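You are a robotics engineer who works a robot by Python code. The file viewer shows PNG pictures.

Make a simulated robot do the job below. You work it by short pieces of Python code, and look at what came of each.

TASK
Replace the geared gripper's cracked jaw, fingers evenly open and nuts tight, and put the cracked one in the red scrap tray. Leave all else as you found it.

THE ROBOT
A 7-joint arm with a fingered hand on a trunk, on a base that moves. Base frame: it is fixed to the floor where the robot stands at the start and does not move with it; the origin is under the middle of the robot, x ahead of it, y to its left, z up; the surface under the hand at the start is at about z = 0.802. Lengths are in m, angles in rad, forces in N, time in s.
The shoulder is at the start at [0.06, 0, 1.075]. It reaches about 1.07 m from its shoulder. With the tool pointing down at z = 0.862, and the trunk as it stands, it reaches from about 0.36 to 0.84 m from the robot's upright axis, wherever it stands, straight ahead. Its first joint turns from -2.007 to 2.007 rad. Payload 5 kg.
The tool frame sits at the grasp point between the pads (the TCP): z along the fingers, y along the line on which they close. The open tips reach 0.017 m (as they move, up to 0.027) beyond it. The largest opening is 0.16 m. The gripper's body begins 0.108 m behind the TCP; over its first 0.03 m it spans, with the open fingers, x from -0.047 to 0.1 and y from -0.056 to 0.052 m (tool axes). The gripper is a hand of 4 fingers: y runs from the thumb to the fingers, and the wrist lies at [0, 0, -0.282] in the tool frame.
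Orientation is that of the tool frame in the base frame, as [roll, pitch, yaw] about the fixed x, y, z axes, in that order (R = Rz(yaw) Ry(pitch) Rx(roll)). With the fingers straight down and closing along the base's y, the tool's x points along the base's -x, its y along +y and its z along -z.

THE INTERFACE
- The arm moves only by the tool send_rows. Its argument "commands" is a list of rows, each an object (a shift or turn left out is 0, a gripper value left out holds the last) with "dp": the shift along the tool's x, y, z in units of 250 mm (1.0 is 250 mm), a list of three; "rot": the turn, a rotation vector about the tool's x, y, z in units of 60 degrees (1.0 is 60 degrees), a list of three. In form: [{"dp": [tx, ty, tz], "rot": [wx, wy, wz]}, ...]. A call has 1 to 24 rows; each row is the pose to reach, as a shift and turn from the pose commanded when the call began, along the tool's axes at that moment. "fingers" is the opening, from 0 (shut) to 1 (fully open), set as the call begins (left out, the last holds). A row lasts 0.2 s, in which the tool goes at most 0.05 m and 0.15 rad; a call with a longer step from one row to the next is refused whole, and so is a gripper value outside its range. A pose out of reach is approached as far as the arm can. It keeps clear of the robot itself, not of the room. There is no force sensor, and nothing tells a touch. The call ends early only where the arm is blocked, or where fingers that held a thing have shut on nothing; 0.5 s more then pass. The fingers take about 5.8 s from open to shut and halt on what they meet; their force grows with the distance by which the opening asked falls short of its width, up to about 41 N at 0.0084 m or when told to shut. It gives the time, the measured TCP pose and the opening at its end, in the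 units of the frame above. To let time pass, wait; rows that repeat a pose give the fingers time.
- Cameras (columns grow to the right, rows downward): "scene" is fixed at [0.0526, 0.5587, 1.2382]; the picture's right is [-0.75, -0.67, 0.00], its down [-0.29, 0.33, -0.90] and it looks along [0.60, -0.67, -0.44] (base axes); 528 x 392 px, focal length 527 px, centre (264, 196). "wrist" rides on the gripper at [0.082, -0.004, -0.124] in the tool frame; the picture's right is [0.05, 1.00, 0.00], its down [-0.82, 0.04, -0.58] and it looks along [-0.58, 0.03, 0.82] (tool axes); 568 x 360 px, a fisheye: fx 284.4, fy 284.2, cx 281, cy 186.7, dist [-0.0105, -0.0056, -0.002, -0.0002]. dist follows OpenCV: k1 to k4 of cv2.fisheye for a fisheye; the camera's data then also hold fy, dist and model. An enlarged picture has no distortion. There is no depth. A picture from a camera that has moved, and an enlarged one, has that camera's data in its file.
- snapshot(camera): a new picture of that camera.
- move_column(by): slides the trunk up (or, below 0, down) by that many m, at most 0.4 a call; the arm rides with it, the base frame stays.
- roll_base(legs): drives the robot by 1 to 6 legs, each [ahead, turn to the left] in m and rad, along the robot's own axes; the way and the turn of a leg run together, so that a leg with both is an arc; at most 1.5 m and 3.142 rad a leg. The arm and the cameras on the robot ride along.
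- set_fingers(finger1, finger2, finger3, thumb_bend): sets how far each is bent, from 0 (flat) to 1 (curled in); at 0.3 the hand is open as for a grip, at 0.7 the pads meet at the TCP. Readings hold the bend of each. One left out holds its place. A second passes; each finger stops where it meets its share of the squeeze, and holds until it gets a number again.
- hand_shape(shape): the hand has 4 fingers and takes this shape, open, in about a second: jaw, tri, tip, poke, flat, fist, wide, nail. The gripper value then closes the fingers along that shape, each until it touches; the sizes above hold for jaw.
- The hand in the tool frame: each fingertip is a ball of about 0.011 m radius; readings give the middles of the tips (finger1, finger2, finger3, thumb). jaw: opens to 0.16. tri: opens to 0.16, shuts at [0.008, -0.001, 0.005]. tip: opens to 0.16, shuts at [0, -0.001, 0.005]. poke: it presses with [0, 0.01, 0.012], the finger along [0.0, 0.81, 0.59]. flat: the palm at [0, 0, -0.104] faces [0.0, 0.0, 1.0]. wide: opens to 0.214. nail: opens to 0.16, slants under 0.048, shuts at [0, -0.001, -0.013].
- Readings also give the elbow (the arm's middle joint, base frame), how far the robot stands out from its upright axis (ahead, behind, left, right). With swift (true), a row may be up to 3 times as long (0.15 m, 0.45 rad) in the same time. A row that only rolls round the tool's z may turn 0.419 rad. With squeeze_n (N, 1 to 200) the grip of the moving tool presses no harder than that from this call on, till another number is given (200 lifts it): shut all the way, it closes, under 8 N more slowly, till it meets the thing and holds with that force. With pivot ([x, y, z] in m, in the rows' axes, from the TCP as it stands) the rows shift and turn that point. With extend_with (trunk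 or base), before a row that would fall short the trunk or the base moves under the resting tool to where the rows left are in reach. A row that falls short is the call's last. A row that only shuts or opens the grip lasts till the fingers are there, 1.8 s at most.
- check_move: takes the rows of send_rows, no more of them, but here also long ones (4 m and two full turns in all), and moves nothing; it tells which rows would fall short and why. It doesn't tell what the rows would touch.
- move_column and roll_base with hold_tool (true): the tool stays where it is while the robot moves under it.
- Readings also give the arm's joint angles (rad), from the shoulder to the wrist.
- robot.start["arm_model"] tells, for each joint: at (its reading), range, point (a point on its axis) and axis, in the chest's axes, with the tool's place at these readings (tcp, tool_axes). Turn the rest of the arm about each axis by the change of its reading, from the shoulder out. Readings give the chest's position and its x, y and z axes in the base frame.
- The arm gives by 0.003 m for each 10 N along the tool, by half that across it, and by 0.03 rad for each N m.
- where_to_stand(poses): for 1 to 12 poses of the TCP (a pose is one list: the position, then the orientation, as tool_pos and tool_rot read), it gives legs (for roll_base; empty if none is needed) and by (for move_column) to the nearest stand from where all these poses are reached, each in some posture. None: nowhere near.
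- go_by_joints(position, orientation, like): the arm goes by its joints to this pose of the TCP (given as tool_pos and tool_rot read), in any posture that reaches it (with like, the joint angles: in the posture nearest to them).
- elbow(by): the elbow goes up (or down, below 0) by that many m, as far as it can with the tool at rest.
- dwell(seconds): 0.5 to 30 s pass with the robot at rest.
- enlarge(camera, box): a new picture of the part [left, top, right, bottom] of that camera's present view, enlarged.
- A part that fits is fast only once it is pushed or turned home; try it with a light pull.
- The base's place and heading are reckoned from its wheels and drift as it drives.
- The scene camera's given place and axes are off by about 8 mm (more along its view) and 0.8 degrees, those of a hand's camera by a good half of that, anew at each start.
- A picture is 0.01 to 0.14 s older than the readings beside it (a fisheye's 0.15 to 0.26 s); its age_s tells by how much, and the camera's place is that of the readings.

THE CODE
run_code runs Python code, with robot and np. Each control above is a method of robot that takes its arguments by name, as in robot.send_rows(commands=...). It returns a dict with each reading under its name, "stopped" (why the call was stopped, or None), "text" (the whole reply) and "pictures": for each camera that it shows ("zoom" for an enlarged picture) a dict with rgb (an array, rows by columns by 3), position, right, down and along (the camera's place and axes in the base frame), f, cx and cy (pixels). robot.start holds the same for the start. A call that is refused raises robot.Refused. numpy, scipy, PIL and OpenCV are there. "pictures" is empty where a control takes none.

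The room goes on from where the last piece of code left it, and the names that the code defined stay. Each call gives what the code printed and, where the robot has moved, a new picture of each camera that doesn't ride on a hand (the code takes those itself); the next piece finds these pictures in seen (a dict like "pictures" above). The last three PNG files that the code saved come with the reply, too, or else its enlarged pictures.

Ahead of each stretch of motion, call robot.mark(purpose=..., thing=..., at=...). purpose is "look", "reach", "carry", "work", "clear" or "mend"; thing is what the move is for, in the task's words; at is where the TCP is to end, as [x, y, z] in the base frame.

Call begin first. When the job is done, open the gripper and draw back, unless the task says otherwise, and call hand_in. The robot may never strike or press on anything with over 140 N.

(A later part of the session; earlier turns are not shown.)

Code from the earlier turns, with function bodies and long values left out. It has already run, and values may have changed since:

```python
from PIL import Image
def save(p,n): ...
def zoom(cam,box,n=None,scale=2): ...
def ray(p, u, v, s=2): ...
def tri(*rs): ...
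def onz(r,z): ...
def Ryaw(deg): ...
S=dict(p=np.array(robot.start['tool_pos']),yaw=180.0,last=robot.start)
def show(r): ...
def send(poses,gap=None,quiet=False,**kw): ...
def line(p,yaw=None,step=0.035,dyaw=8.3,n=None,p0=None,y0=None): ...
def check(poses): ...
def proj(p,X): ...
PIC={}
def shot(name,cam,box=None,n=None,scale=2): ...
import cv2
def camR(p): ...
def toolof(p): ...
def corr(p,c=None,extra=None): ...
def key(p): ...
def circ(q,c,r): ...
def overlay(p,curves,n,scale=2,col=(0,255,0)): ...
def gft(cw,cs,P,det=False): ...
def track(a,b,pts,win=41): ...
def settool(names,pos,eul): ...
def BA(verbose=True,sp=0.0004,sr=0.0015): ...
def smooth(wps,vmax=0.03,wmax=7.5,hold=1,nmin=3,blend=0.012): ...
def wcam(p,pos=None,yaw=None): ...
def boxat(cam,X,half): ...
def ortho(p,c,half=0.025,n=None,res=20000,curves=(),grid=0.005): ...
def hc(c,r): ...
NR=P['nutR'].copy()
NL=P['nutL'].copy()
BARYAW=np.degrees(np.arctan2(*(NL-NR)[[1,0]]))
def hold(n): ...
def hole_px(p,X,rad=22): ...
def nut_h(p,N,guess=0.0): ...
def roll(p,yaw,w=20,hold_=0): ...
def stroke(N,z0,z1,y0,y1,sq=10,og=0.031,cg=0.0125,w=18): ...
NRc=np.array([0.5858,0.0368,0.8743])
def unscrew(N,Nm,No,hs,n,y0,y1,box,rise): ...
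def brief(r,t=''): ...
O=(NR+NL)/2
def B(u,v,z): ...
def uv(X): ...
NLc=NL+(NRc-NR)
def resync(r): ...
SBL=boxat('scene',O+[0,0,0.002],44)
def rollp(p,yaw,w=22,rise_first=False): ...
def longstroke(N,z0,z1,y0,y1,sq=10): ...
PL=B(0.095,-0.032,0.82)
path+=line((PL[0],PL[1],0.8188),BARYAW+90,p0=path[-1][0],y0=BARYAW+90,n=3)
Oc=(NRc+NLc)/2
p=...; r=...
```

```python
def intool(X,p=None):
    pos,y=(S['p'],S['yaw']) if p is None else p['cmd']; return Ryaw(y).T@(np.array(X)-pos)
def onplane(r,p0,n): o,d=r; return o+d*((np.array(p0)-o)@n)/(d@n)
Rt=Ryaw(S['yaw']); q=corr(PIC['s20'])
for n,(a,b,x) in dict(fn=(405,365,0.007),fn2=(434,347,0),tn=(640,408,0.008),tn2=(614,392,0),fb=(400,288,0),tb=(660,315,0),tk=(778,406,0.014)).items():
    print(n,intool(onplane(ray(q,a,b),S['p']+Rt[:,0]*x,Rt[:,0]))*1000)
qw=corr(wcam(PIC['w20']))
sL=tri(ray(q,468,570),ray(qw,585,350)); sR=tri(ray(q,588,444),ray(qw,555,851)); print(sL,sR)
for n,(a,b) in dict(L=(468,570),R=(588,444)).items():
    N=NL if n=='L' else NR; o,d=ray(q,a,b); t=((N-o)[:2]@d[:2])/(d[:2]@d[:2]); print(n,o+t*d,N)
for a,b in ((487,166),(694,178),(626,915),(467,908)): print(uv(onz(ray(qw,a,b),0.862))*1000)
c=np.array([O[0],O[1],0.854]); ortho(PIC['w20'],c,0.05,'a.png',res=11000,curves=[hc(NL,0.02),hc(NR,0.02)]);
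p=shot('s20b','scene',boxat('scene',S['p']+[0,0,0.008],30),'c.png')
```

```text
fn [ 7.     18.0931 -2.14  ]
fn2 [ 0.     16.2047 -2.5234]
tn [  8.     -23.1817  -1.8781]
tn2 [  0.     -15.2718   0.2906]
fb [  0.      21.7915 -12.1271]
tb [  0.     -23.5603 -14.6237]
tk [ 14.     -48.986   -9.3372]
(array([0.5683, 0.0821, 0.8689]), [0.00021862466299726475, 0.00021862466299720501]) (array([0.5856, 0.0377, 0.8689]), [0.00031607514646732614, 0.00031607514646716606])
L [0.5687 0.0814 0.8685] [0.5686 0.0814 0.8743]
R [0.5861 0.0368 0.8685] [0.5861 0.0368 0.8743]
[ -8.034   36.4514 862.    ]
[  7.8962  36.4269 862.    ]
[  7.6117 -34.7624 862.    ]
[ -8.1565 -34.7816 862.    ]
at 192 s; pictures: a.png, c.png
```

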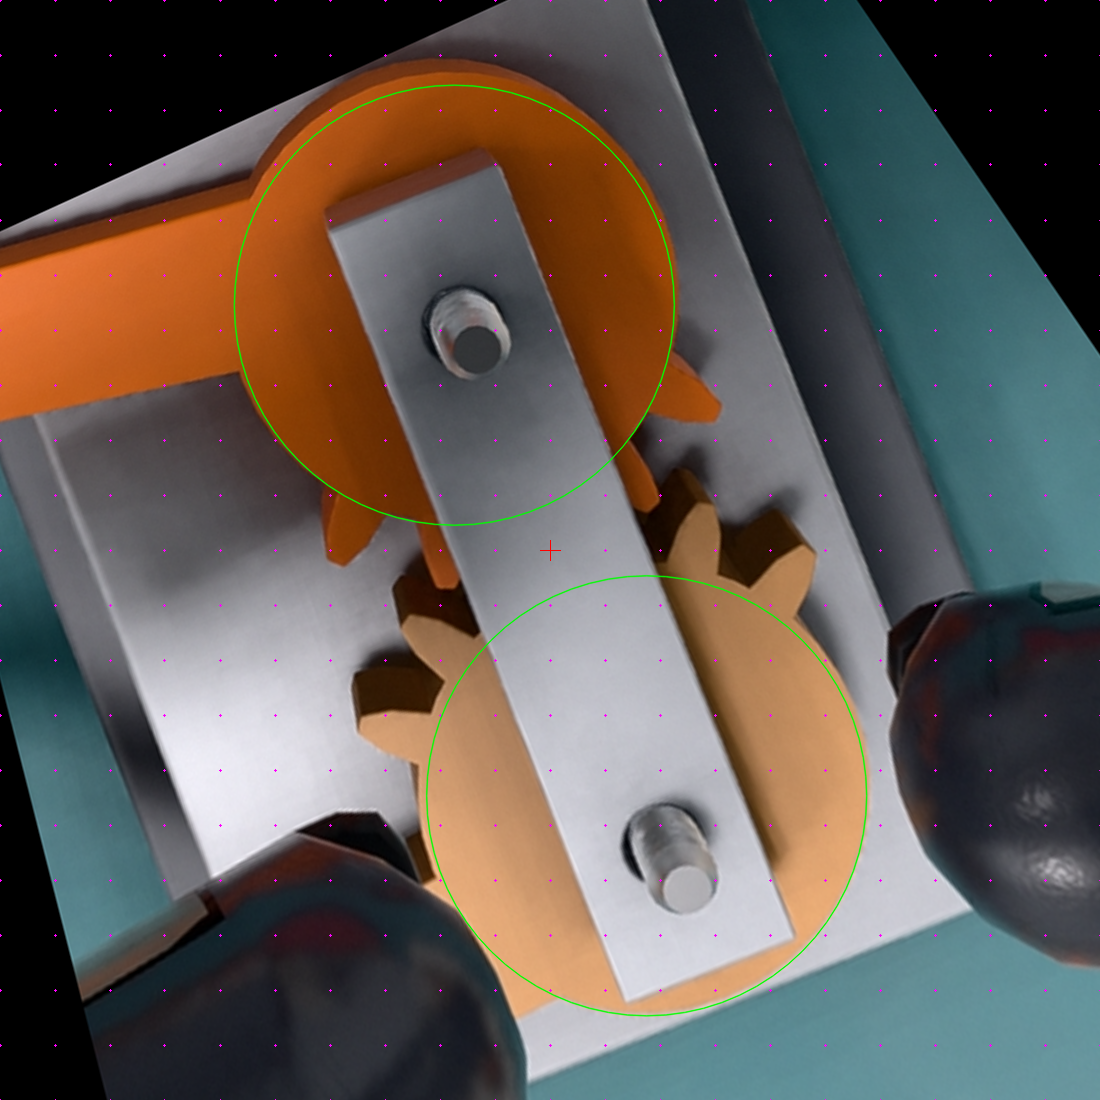

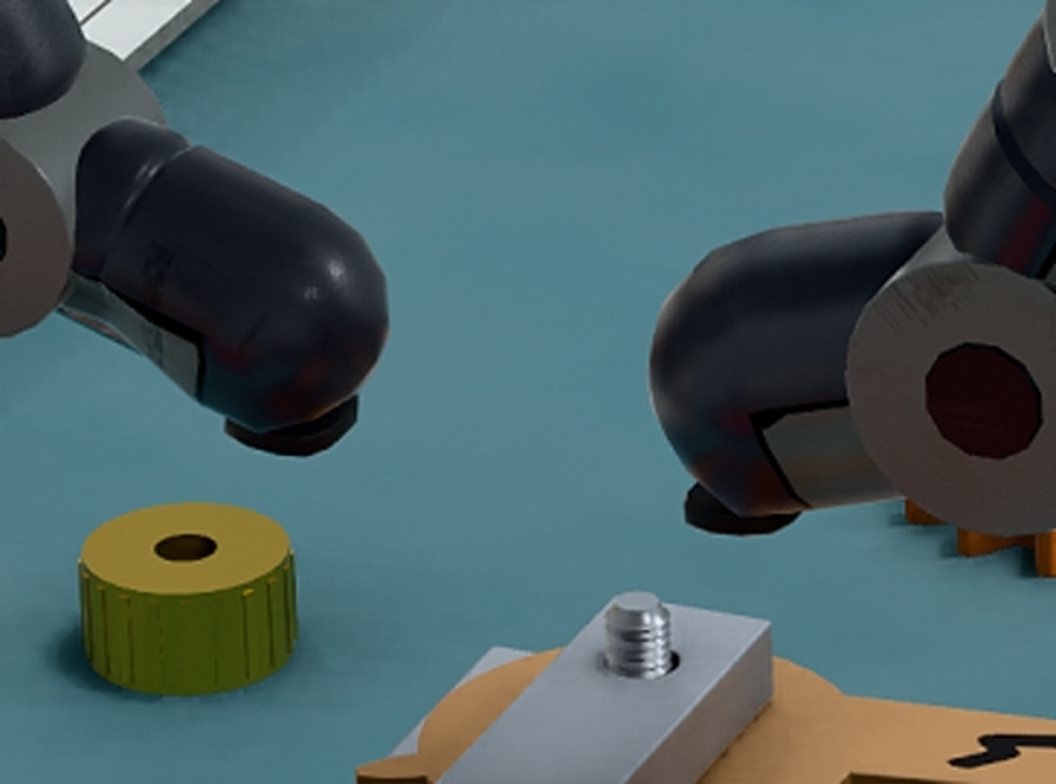

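```python
GB=B(-0.0001,0.0003,0.8537)
r=send(smooth([(GB,BARYAW)],vmax=0.014,hold=0))
r=send(hold(1),gap=0,squeeze_n=6)
p=shot('s21','scene',boxat('scene',GB+[0,0,0.012],44),'c.png')
p=shot('w21','wrist',boxat('wrist',GB+[0,0,0.008],85),'a.png')
```

```text
{'time': 193.2, 'stopped': None, 'tool_pos': [0.5779, 0.06, 0.8556], 'tool_rot': [3.142, -0.001, 1.948], 'finger_gap': 0.0265, 'fingertips': [[0.0302, 0.1243, -0.0154], [0.0007, 0.0248, -0.012], [-0.0298, 0.1252, -0.015], [-0.0005, -0.0265, -0.0139]], 'bend': [0.01, 0.69, 0.02, 0.54], 'joint angles': [-0.264, 0.511, -0.182, 1.88, -0.101, 0.887, -0.6]}
 cmd [0.5772 0.0593 0.8537] 111.40774364534316  err mm [0.7253 0.6878 1.9   ]
{'time': 194.7, 'stopped': None, 'tool_pos': [0.5772, 0.0617, 0.855], 'tool_rot': [3.142, -0.001, 1.948], 'finger_gap': 0.0102, 'fingertips': [[0.0298, 0.1137, -0.0059], [0.0004, 0.0142, -0.0125], [-0.0297, 0.1143, -0.0063], [0.0001, -0.0189, -0.015]], 'bend': [0.11, 0.73, 0.11, 0.58], 'joint angles': [-0.265, 0.511, -0.182, 1.878, -0.103, 0.89, -0.6]}
 cmd [0.5772 0.0593 0.8537] 111.40774364534316  err mm [0.0253 2.3878 1.3   ]
at 195 s; pictures: scene, c.png, a.png
```

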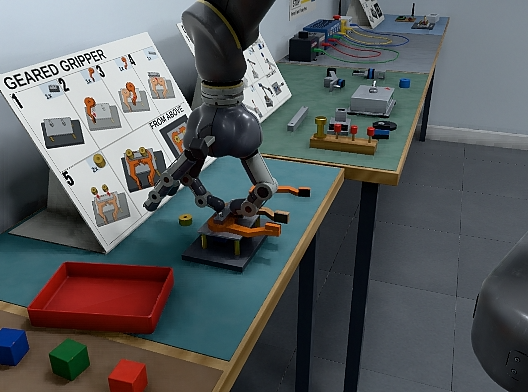

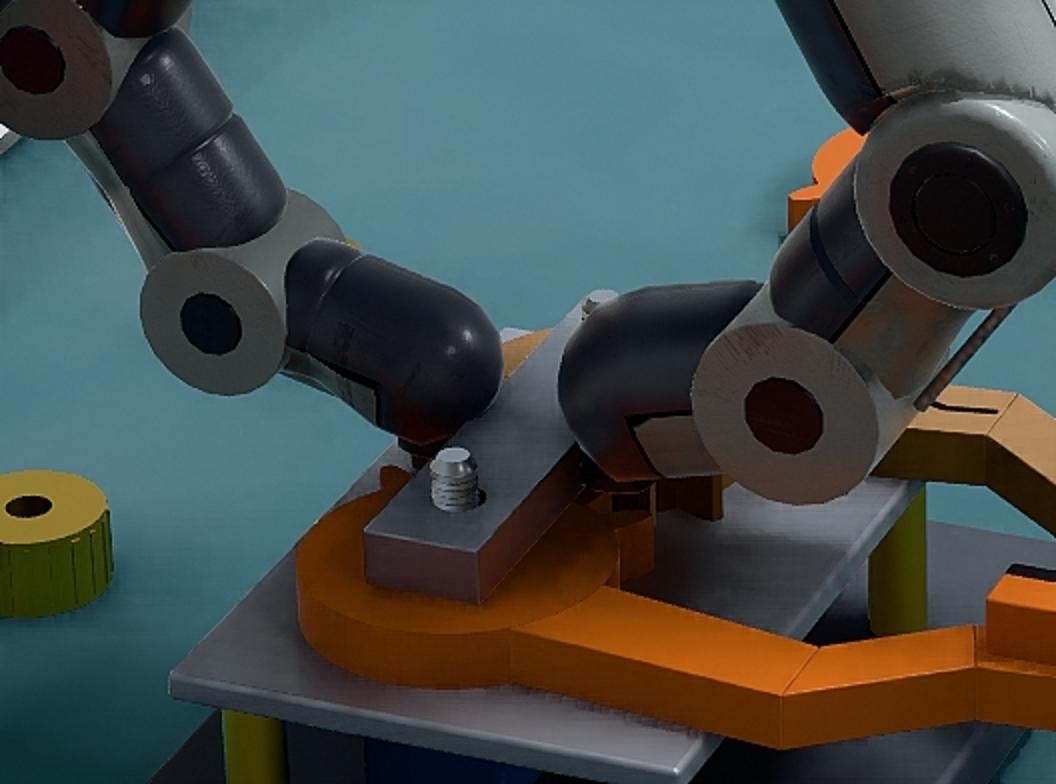

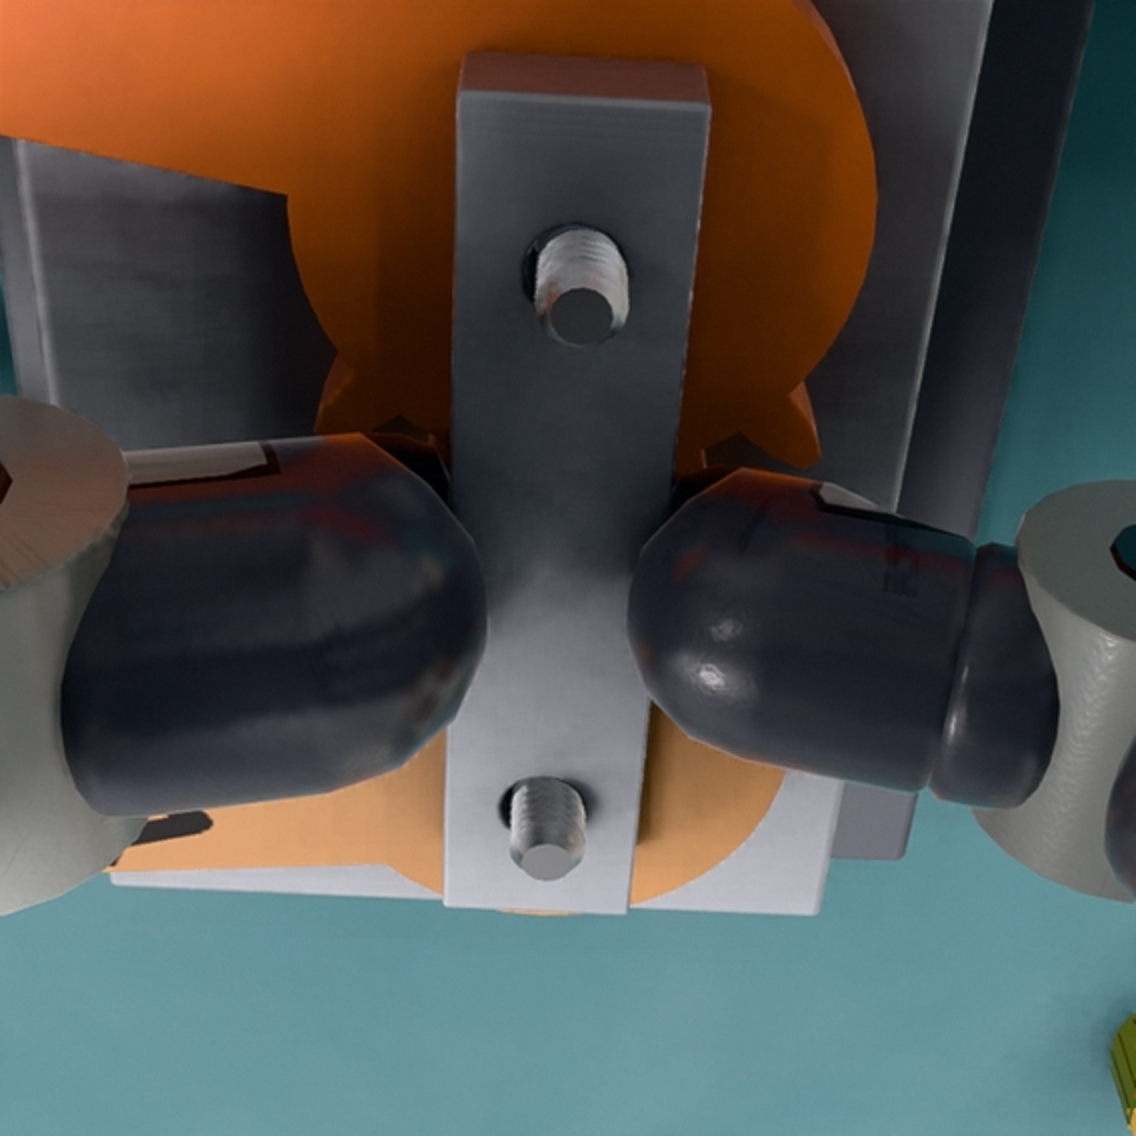

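```python
PB=B(-0.06,-0.118,0.803)
robot.mark(purpose='carry',thing='bar, to the mat',at=PB.tolist())
r=send(smooth([(GB+[0,0,0.026],BARYAW)],vmax=0.005,hold=1))
p=shot('s22','scene',boxat('scene',GB+[0,0,0.016],44),'c.png')
p=shot('w22','wrist',boxat('wrist',S['p']+[0,0,0.008],85),'a.png')
```

```text
STOPPED time: 196.4
tool_pos: [0.5776, 0.0614, 0.8805]
tool_rot: [3.14, -0.001, 1.946]
finger_gap: 0.0002
shape: nail
bend: [0.04, 0.75, 0.04, 0.85]
fingertips: [[0.0298, 0.1221, -0.0122], [0.0, 0.0088, -0.0108], [-0.0303, 0.1222, -0.0116], [-0.0003, -0.0122, -0.0132]]
joint angles: [-0.269, 0.469, -0.188, 1.869, -0.133, 0.949, -0.609]
elbow: [0.2662, 0.0488, 1.4029]
joints allow a turn about the tool's z of: [5.411, -2.967]
trunk travel left (down, up): [-0.684, 0.306]
robot x, y, heading: [0.0007, -0.0014, 0.001]
stands out: [0.719, 0.302, 0.345, 0.345]
chest position: [0.0012, 0.0008, 1.0754]
chest axes: [[1.0, 0.0, 0.0], [0.0, 1.0, 0.0], [0.0, 0.0, 1.0]]
stopped in row 7: the held thing left the tool; the commanded pose is now the measured one
{'time': 196.4, 'stopped': 'stopped in row 7: the held thing left the tool; the commanded pose is now the measured one', 'tool_pos': [0.5776, 0.0614, 0.8805], 'tool_rot': [3.14, -0.001, 1.946], 'finger_gap': 0.0002, 'fingertips': [[0.0298, 0.1221, -0.0122], [0.0, 0.0088, -0.0108], [-0.0303, 0.1222, -0.0116], [-0.0003, -0.0122, -0.0132]], 'bend': [0.04, 0.75, 0.04, 0.85], 'joint angles': [-0.269, 0.469, -0.188, 1.869, -0.133, 0.949, -0.609]}
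 cmd [0.5772 0.0593 0.8797] 111.40774364534316  err mm [0.4253 2.0878 0.8   ]
at 196 s; pictures: scene, c.png, a.png
```

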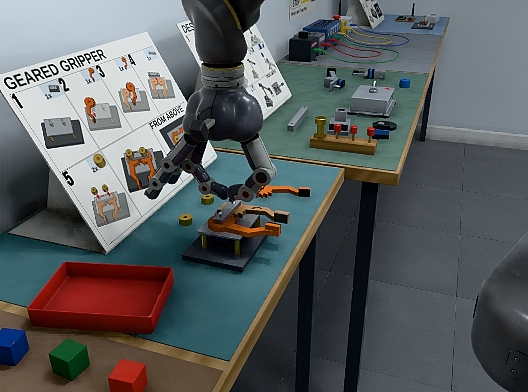

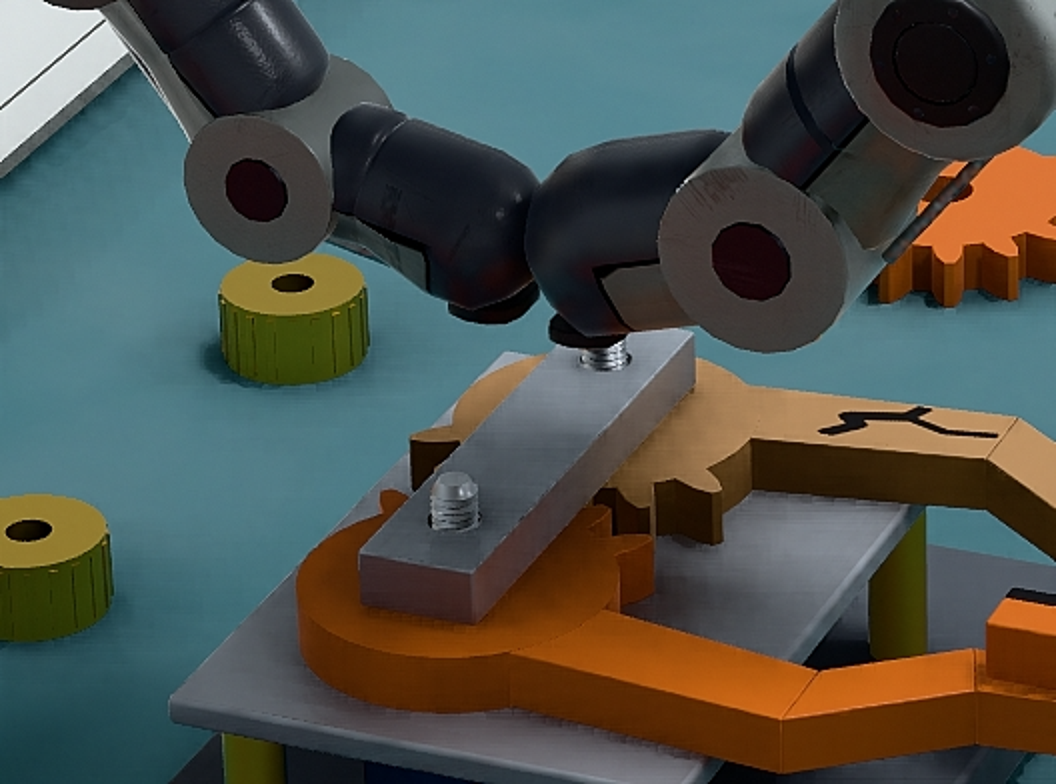

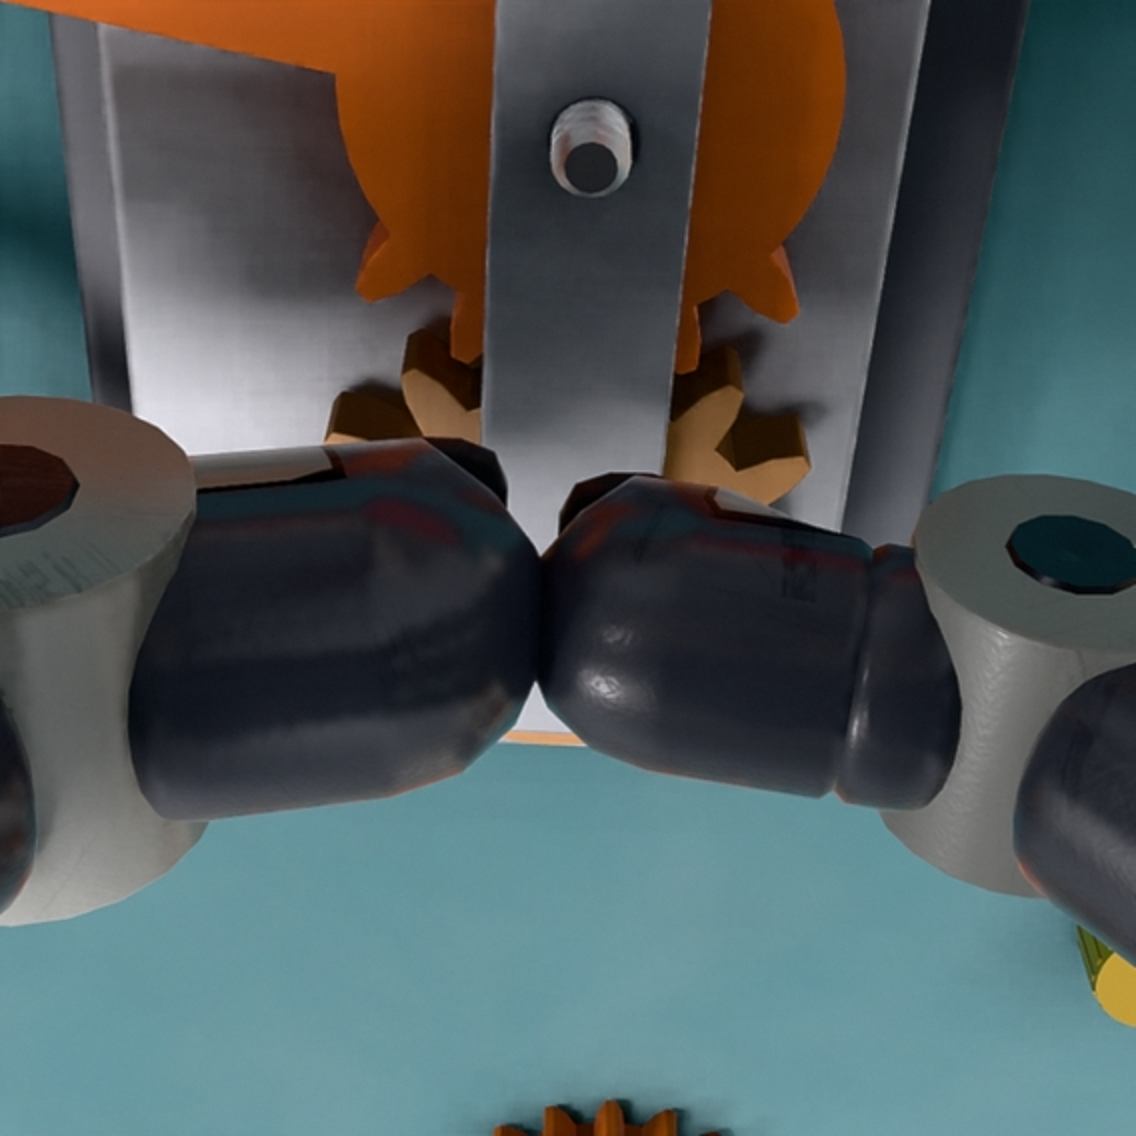

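```python
S['yaw']=resync(r); S['p']=S['p']-np.array([0,0.001,0.0003]); print(S['p'],S['yaw'])
robot.mark(purpose='mend',thing='bar over the jaws (grip anew by its ends)',at=[float(Oc[0]),float(Oc[1]),0.871])
r=send(smooth([((Oc[0],Oc[1],0.903),BARYAW-15)],vmax=0.02,hold=0))
r=robot.hand_shape(shape='tip'); show(r)
r=send(smooth([((Oc[0],Oc[1],0.889),BARYAW-90)],wmax=6,hold=2),gap=0.083)
p=shot('s23','scene',boxat('scene',O+[0,0,0.005],55),'c.png')
p=shot('w23','wrist',boxat('wrist',O-[0,0,0.012],125),'a.png')
```

```text
resync [0.5767 0.0596 0.8804] [ 3.1405 -0.0008  1.946 ] [0.5776, 0.0614, 0.8805] [3.14, -0.001, 1.946]
[0.5773 0.0598 0.8802] 111.49841200967973
{'time': 197.6, 'stopped': None, 'tool_pos': [0.5761, 0.06, 0.9023], 'tool_rot': [3.138, -0.002, 1.684], 'finger_gap': 0.0002, 'fingertips': [[0.0304, 0.1106, -0.0041], [0.0001, 0.0074, -0.0114], [-0.0292, 0.1107, -0.0045], [-0.0008, -0.0131, -0.0141]], 'bend': [0.14, 0.75, 0.14, 0.85], 'joint angles': [-0.319, 0.436, -0.25, 1.857, -0.127, 1.005, -0.382]}
 cmd [0.5771 0.0591 0.903 ] 96.40774364534316  err mm [-0.957   0.8994 -0.7   ]
{'time': 198.5, 'stopped': None, 'tool_pos': [0.5758, 0.0601, 0.902], 'tool_rot': [3.138, -0.002, 1.684], 'finger_gap': 0.159, 'fingertips': [[0.0293, 0.1239, -0.0143], [0.0, 0.0862, 0.0079], [-0.0299, 0.1233, -0.0146], [-0.0005, -0.0889, 0.0062]], 'bend': [0.01, 0.32, 0.02, 0.32], 'joint angles': [-0.319, 0.436, -0.25, 1.857, -0.129, 1.005, -0.384]}
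{'time': 202.1, 'stopped': None, 'tool_pos': [0.5768, 0.0593, 0.889], 'tool_rot': [3.14, -0.001, 0.375], 'finger_gap': 0.0831, 'fingertips': [[0.0301, 0.1222, -0.0131], [0.0001, 0.0515, 0.0064], [-0.0295, 0.1249, -0.0147], [0.0, -0.0543, 0.004]], 'bend': [0.02, 0.49, 0.01, 0.49], 'joint angles': [-0.541, 0.503, -0.529, 1.864, 0.058, 1.007, 0.777]}
 cmd [0.5771 0.0591 0.889 ] 21.40774364534316  err mm [-0.257   0.1994  0.    ]
at 202 s; pictures: scene, c.png, a.png
```

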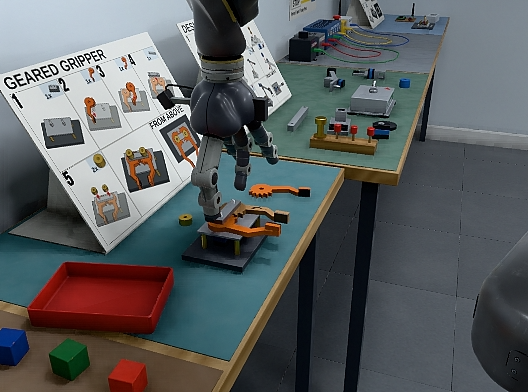

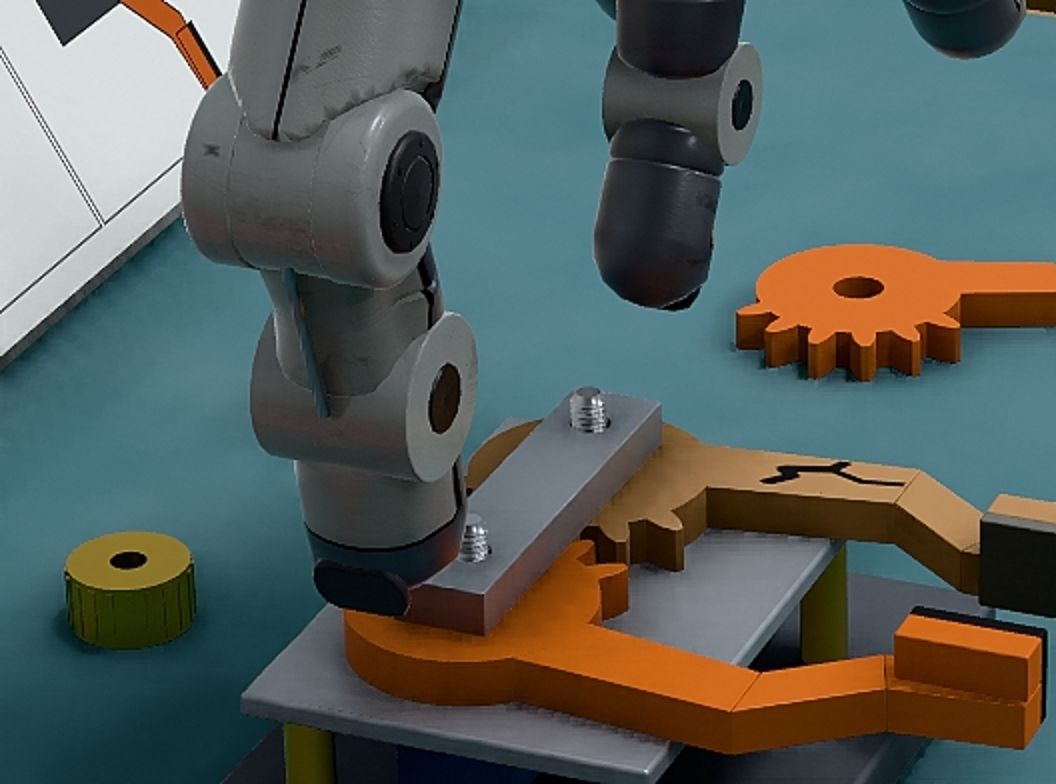

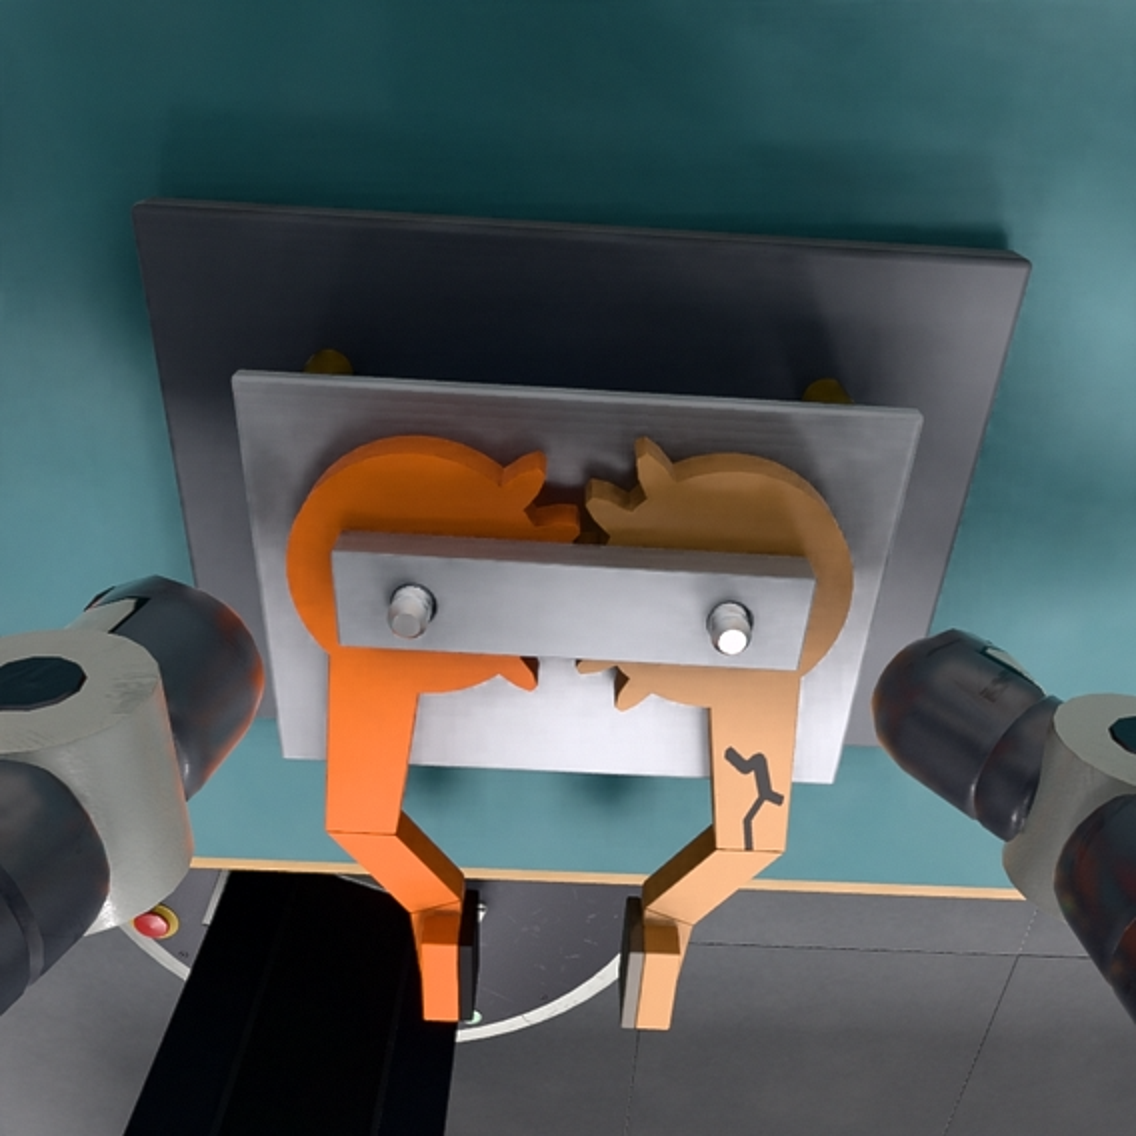

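```python
qw=corr(wcam(PIC['w23']))
cs_=np.array([uv(onz(ray(qw,a,b),0.862))*1000 for a,b in ((331,552),(813,579),(799,670),(339,645))]); print(cs_,cs_.mean(0))
for n,(a,b,z) in dict(sL=(407,623,.8685),sR=(733,640,.8685),oEo=(327,830,.854),oEi=(396,834,.854),cEi=(717,849,.854),cEo=(785,851,.854),oT1=(424,1020,.862),oT2=(473,1022,.862),cT2=(621,1027,.862),cT1=(668,1030,.862),pBL=(233,378,.846),pBR=(922,416,.846),pFL=(283,757,.846),pFR=(833,783,.846)).items(): print(n,uv(onz(ray(qw,a,b),z))*1000)
m=cs_.mean(0)/1000
GB=B(m[0],m[1]-0.0005,0.8702)
r=send(smooth([(GB,BARYAW-90)],vmax=0.01,hold=0))
r=send(hold(1),gap=0.058,squeeze_n=10)
p=shot('s24','scene',boxat('scene',O,50),'c.png')
p=shot('w24','wrist',boxat('wrist',O-[0,0,0.012],110),'a.png')
```

```text
[[  8.4455  35.9167 862.    ]
 [  8.0598 -35.2087 862.    ]
 [ -7.5544 -35.8556 862.    ]
 [ -7.0761  35.9501 862.    ]] [  0.4687   0.2006 862.    ]
sL [  0.866   24.2507 868.5   ]
sR [  0.7089 -23.5286 868.5   ]
oEo [-50.9519  43.0564 854.    ]
oEi [-51.1898  30.3588 854.    ]
cEi [-51.4345 -29.4591 854.    ]
cEo [-51.2007 -42.2272 854.    ]
oT1 [-92.926   25.4878 862.    ]
oT2 [-92.9582  15.6021 862.    ]
cT2 [-92.7405 -14.4011 862.    ]
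cT1 [-93.0995 -24.0158 862.    ]
pBL [ 28.0471  51.8324 846.    ]
pBR [ 28.0864 -50.9357 846.    ]
pFL [-40.5632  51.8769 846.    ]
pFR [-40.7885 -50.8346 846.    ]
{'time': 203.4, 'stopped': None, 'tool_pos': [0.5766, 0.059, 0.8695], 'tool_rot': [3.14, -0.001, 0.376], 'finger_gap': 0.0831, 'fingertips': [[0.0301, 0.1222, -0.0131], [0.0001, 0.0515, 0.0064], [-0.0295, 0.1249, -0.0147], [0.0, -0.0543, 0.004]], 'bend': [0.02, 0.49, 0.01, 0.49], 'joint angles': [-0.527, 0.532, -0.513, 1.871, 0.091, 0.963, 0.773]}
 cmd [0.5779 0.059  0.8702] 21.40774364534316  err mm [-1.323   0.0382 -0.7   ]
{'time': 204.5, 'stopped': None, 'tool_pos': [0.5767, 0.0589, 0.8698], 'tool_rot': [3.142, -0.001, 0.376], 'finger_gap': 0.0659, 'fingertips': [[0.0302, 0.1121, -0.0039], [0.0003, 0.0432, 0.0066], [-0.0301, 0.1128, -0.0052], [0.0001, -0.0462, 0.0044]], 'bend': [0.12, 0.54, 0.12, 0.53], 'joint angles': [-0.527, 0.532, -0.513, 1.871, 0.091, 0.965, 0.773]}
 cmd [0.5779 0.059  0.8702] 21.40774364534316  err mm [-1.223  -0.0618 -0.4   ]
at 204 s; pictures: scene, c.png, a.png
```

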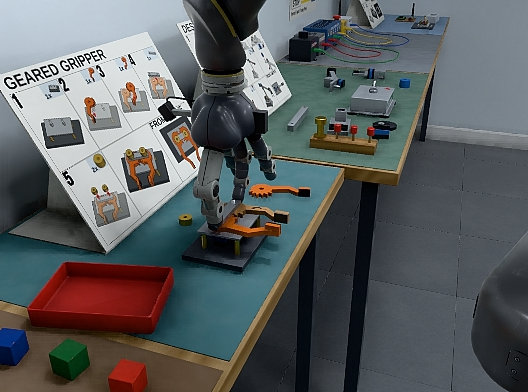

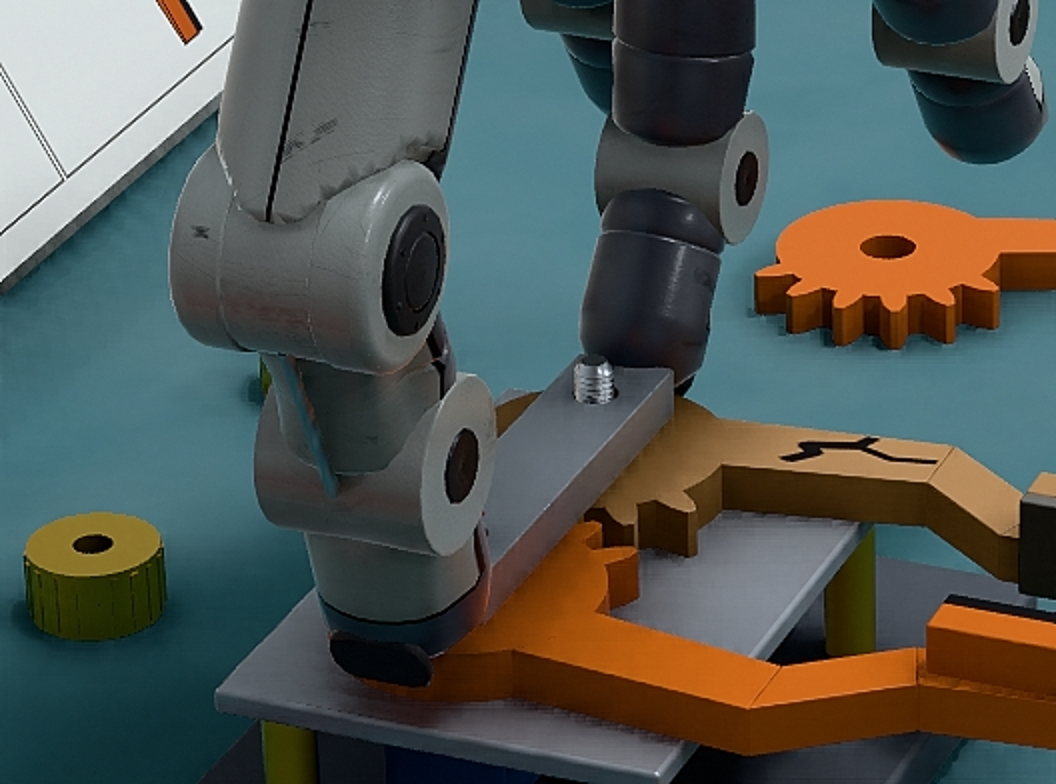

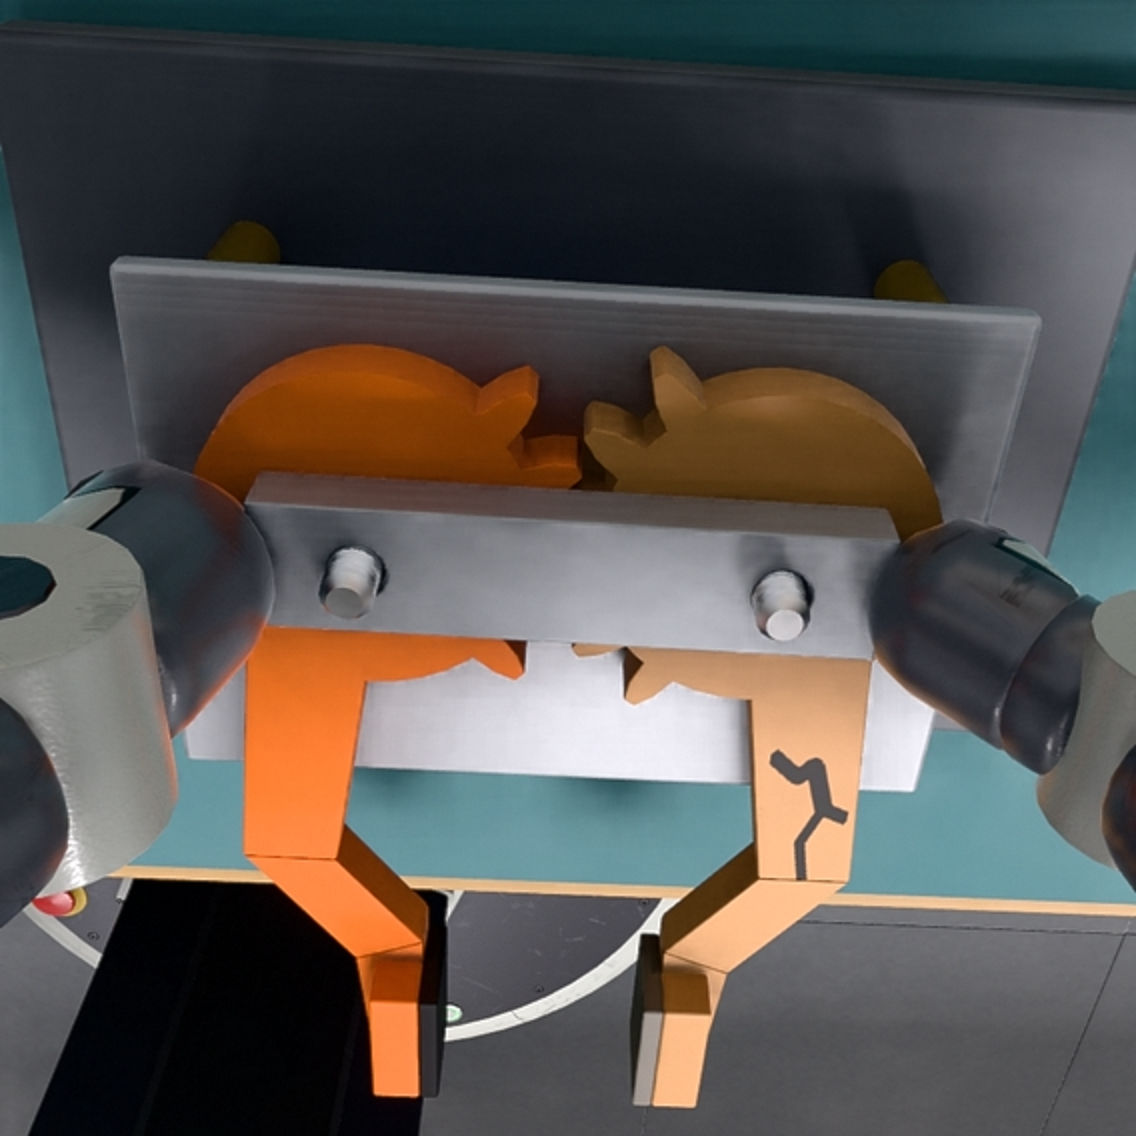

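```python
PB=B(-0.055,-0.118,0.819)
robot.mark(purpose='carry',thing='bar, to the mat',at=PB.tolist())
r=send(smooth([(GB+[0,0,0.024],BARYAW-90)],vmax=0.004,hold=1))
p=shot('s25','scene',boxat('scene',O+[0,0,0.01],50),'c.png')
p=shot('w25','wrist',boxat('wrist',S['p']-[0,0,0.008],110),'a.png')
```

```text
{'time': 206.7, 'stopped': None, 'tool_pos': [0.5779, 0.0583, 0.8934], 'tool_rot': [3.14, -0.001, 0.376], 'finger_gap': 0.058, 'fingertips': [[0.03, 0.1248, -0.0147], [-0.0005, 0.0387, 0.006], [-0.0302, 0.1233, -0.013], [0.0004, -0.0426, 0.0042]], 'bend': [0.02, 0.56, 0.02, 0.55], 'joint angles': [-0.541, 0.496, -0.529, 1.857, 0.047, 1.021, 0.777]}
 cmd [0.5779 0.059  0.8942] 21.40774364534316  err mm [-0.023  -0.6618 -0.8   ]
at 207 s; pictures: scene, c.png, a.png
```

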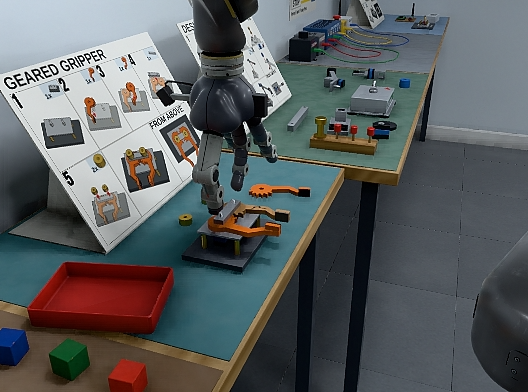

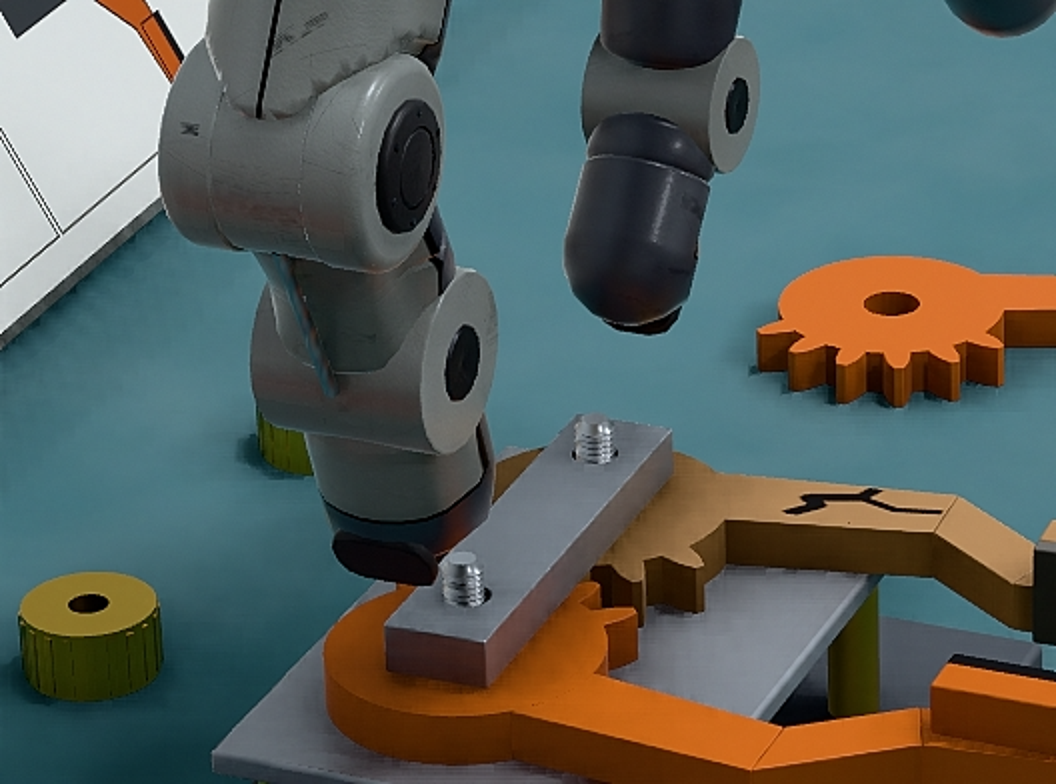

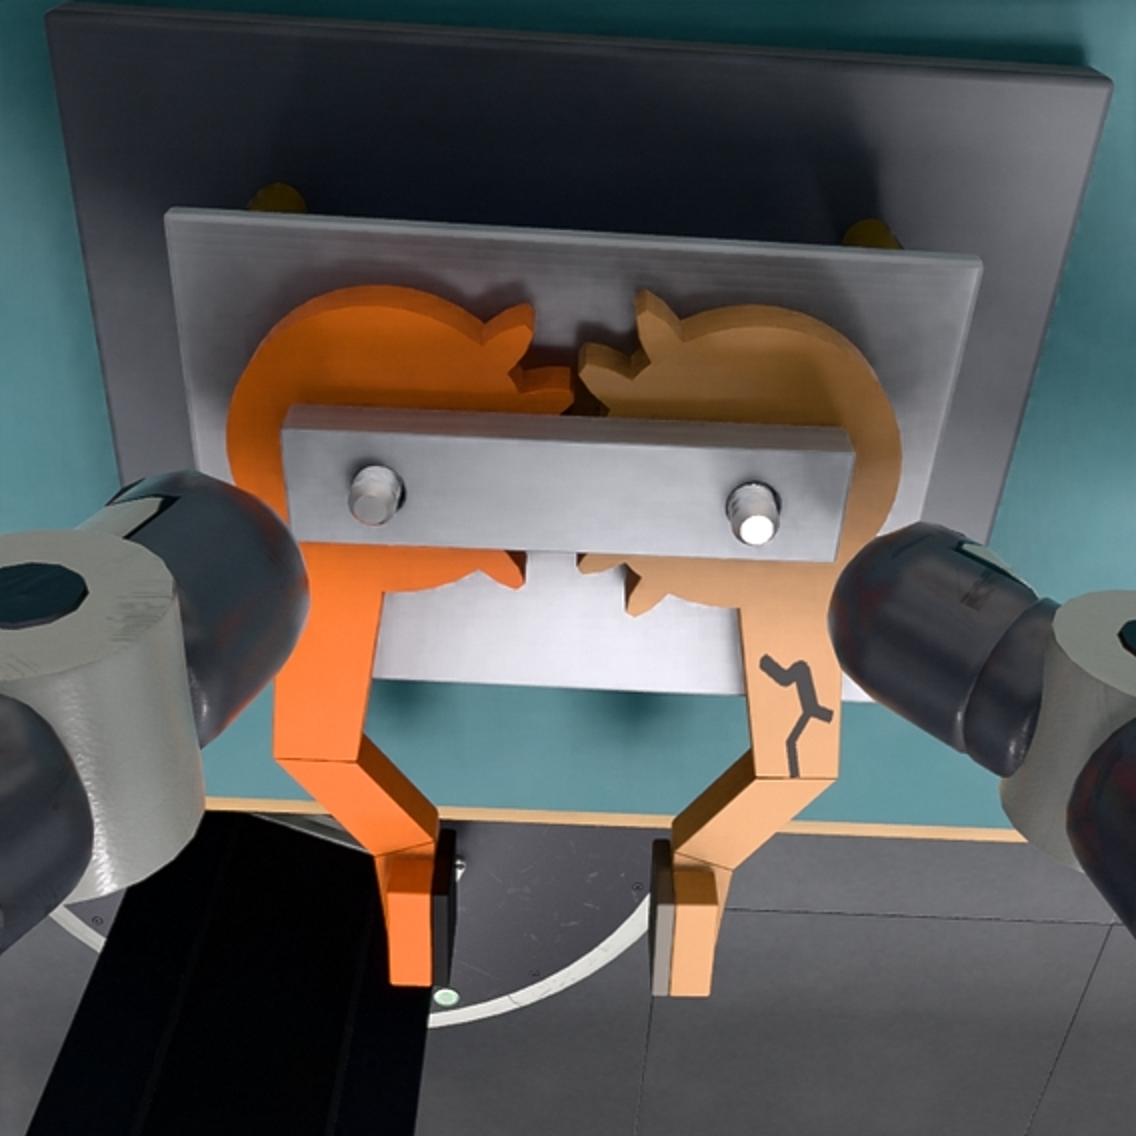

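```python
def crop_at(p,X,w=110,h=80,s=3):
    q=corr(p); u,v=proj(q,X)[0]; k=p['f']/3129.7
    M=np.array([[k/s,0,u-w*k],[0,k/s,v-h*k]]); return cv2.warpAffine(np.ascontiguousarray(p['rgb']),M,(2*w*s,2*h*s),flags=cv2.INTER_CUBIC|cv2.WARP_INVERSE_MAP)
X=NL-[0,0,0.014]
ims=[crop_at(PIC[k],X,70,50,3) for k in('zA','s20','s21','s22','s23','s25')]
Image.fromarray(np.vstack([np.hstack(ims[:3]),np.hstack(ims[3:])])).save('a.png')
X=NR-[0,0,0.014]
ims=[crop_at(PIC[k],X,70,50,3) for k in('s8g','s20','s22','s23','s24','s25')]
Image.fromarray(np.vstack([np.hstack(ims[:3]),np.hstack(ims[3:])])).save('b.png')
p=shot('w25b','wrist',boxat('wrist',NL-[0,0,0.012],48),'c.png')
```

```text
at 207 s; pictures: a.png, b.png, c.png
```

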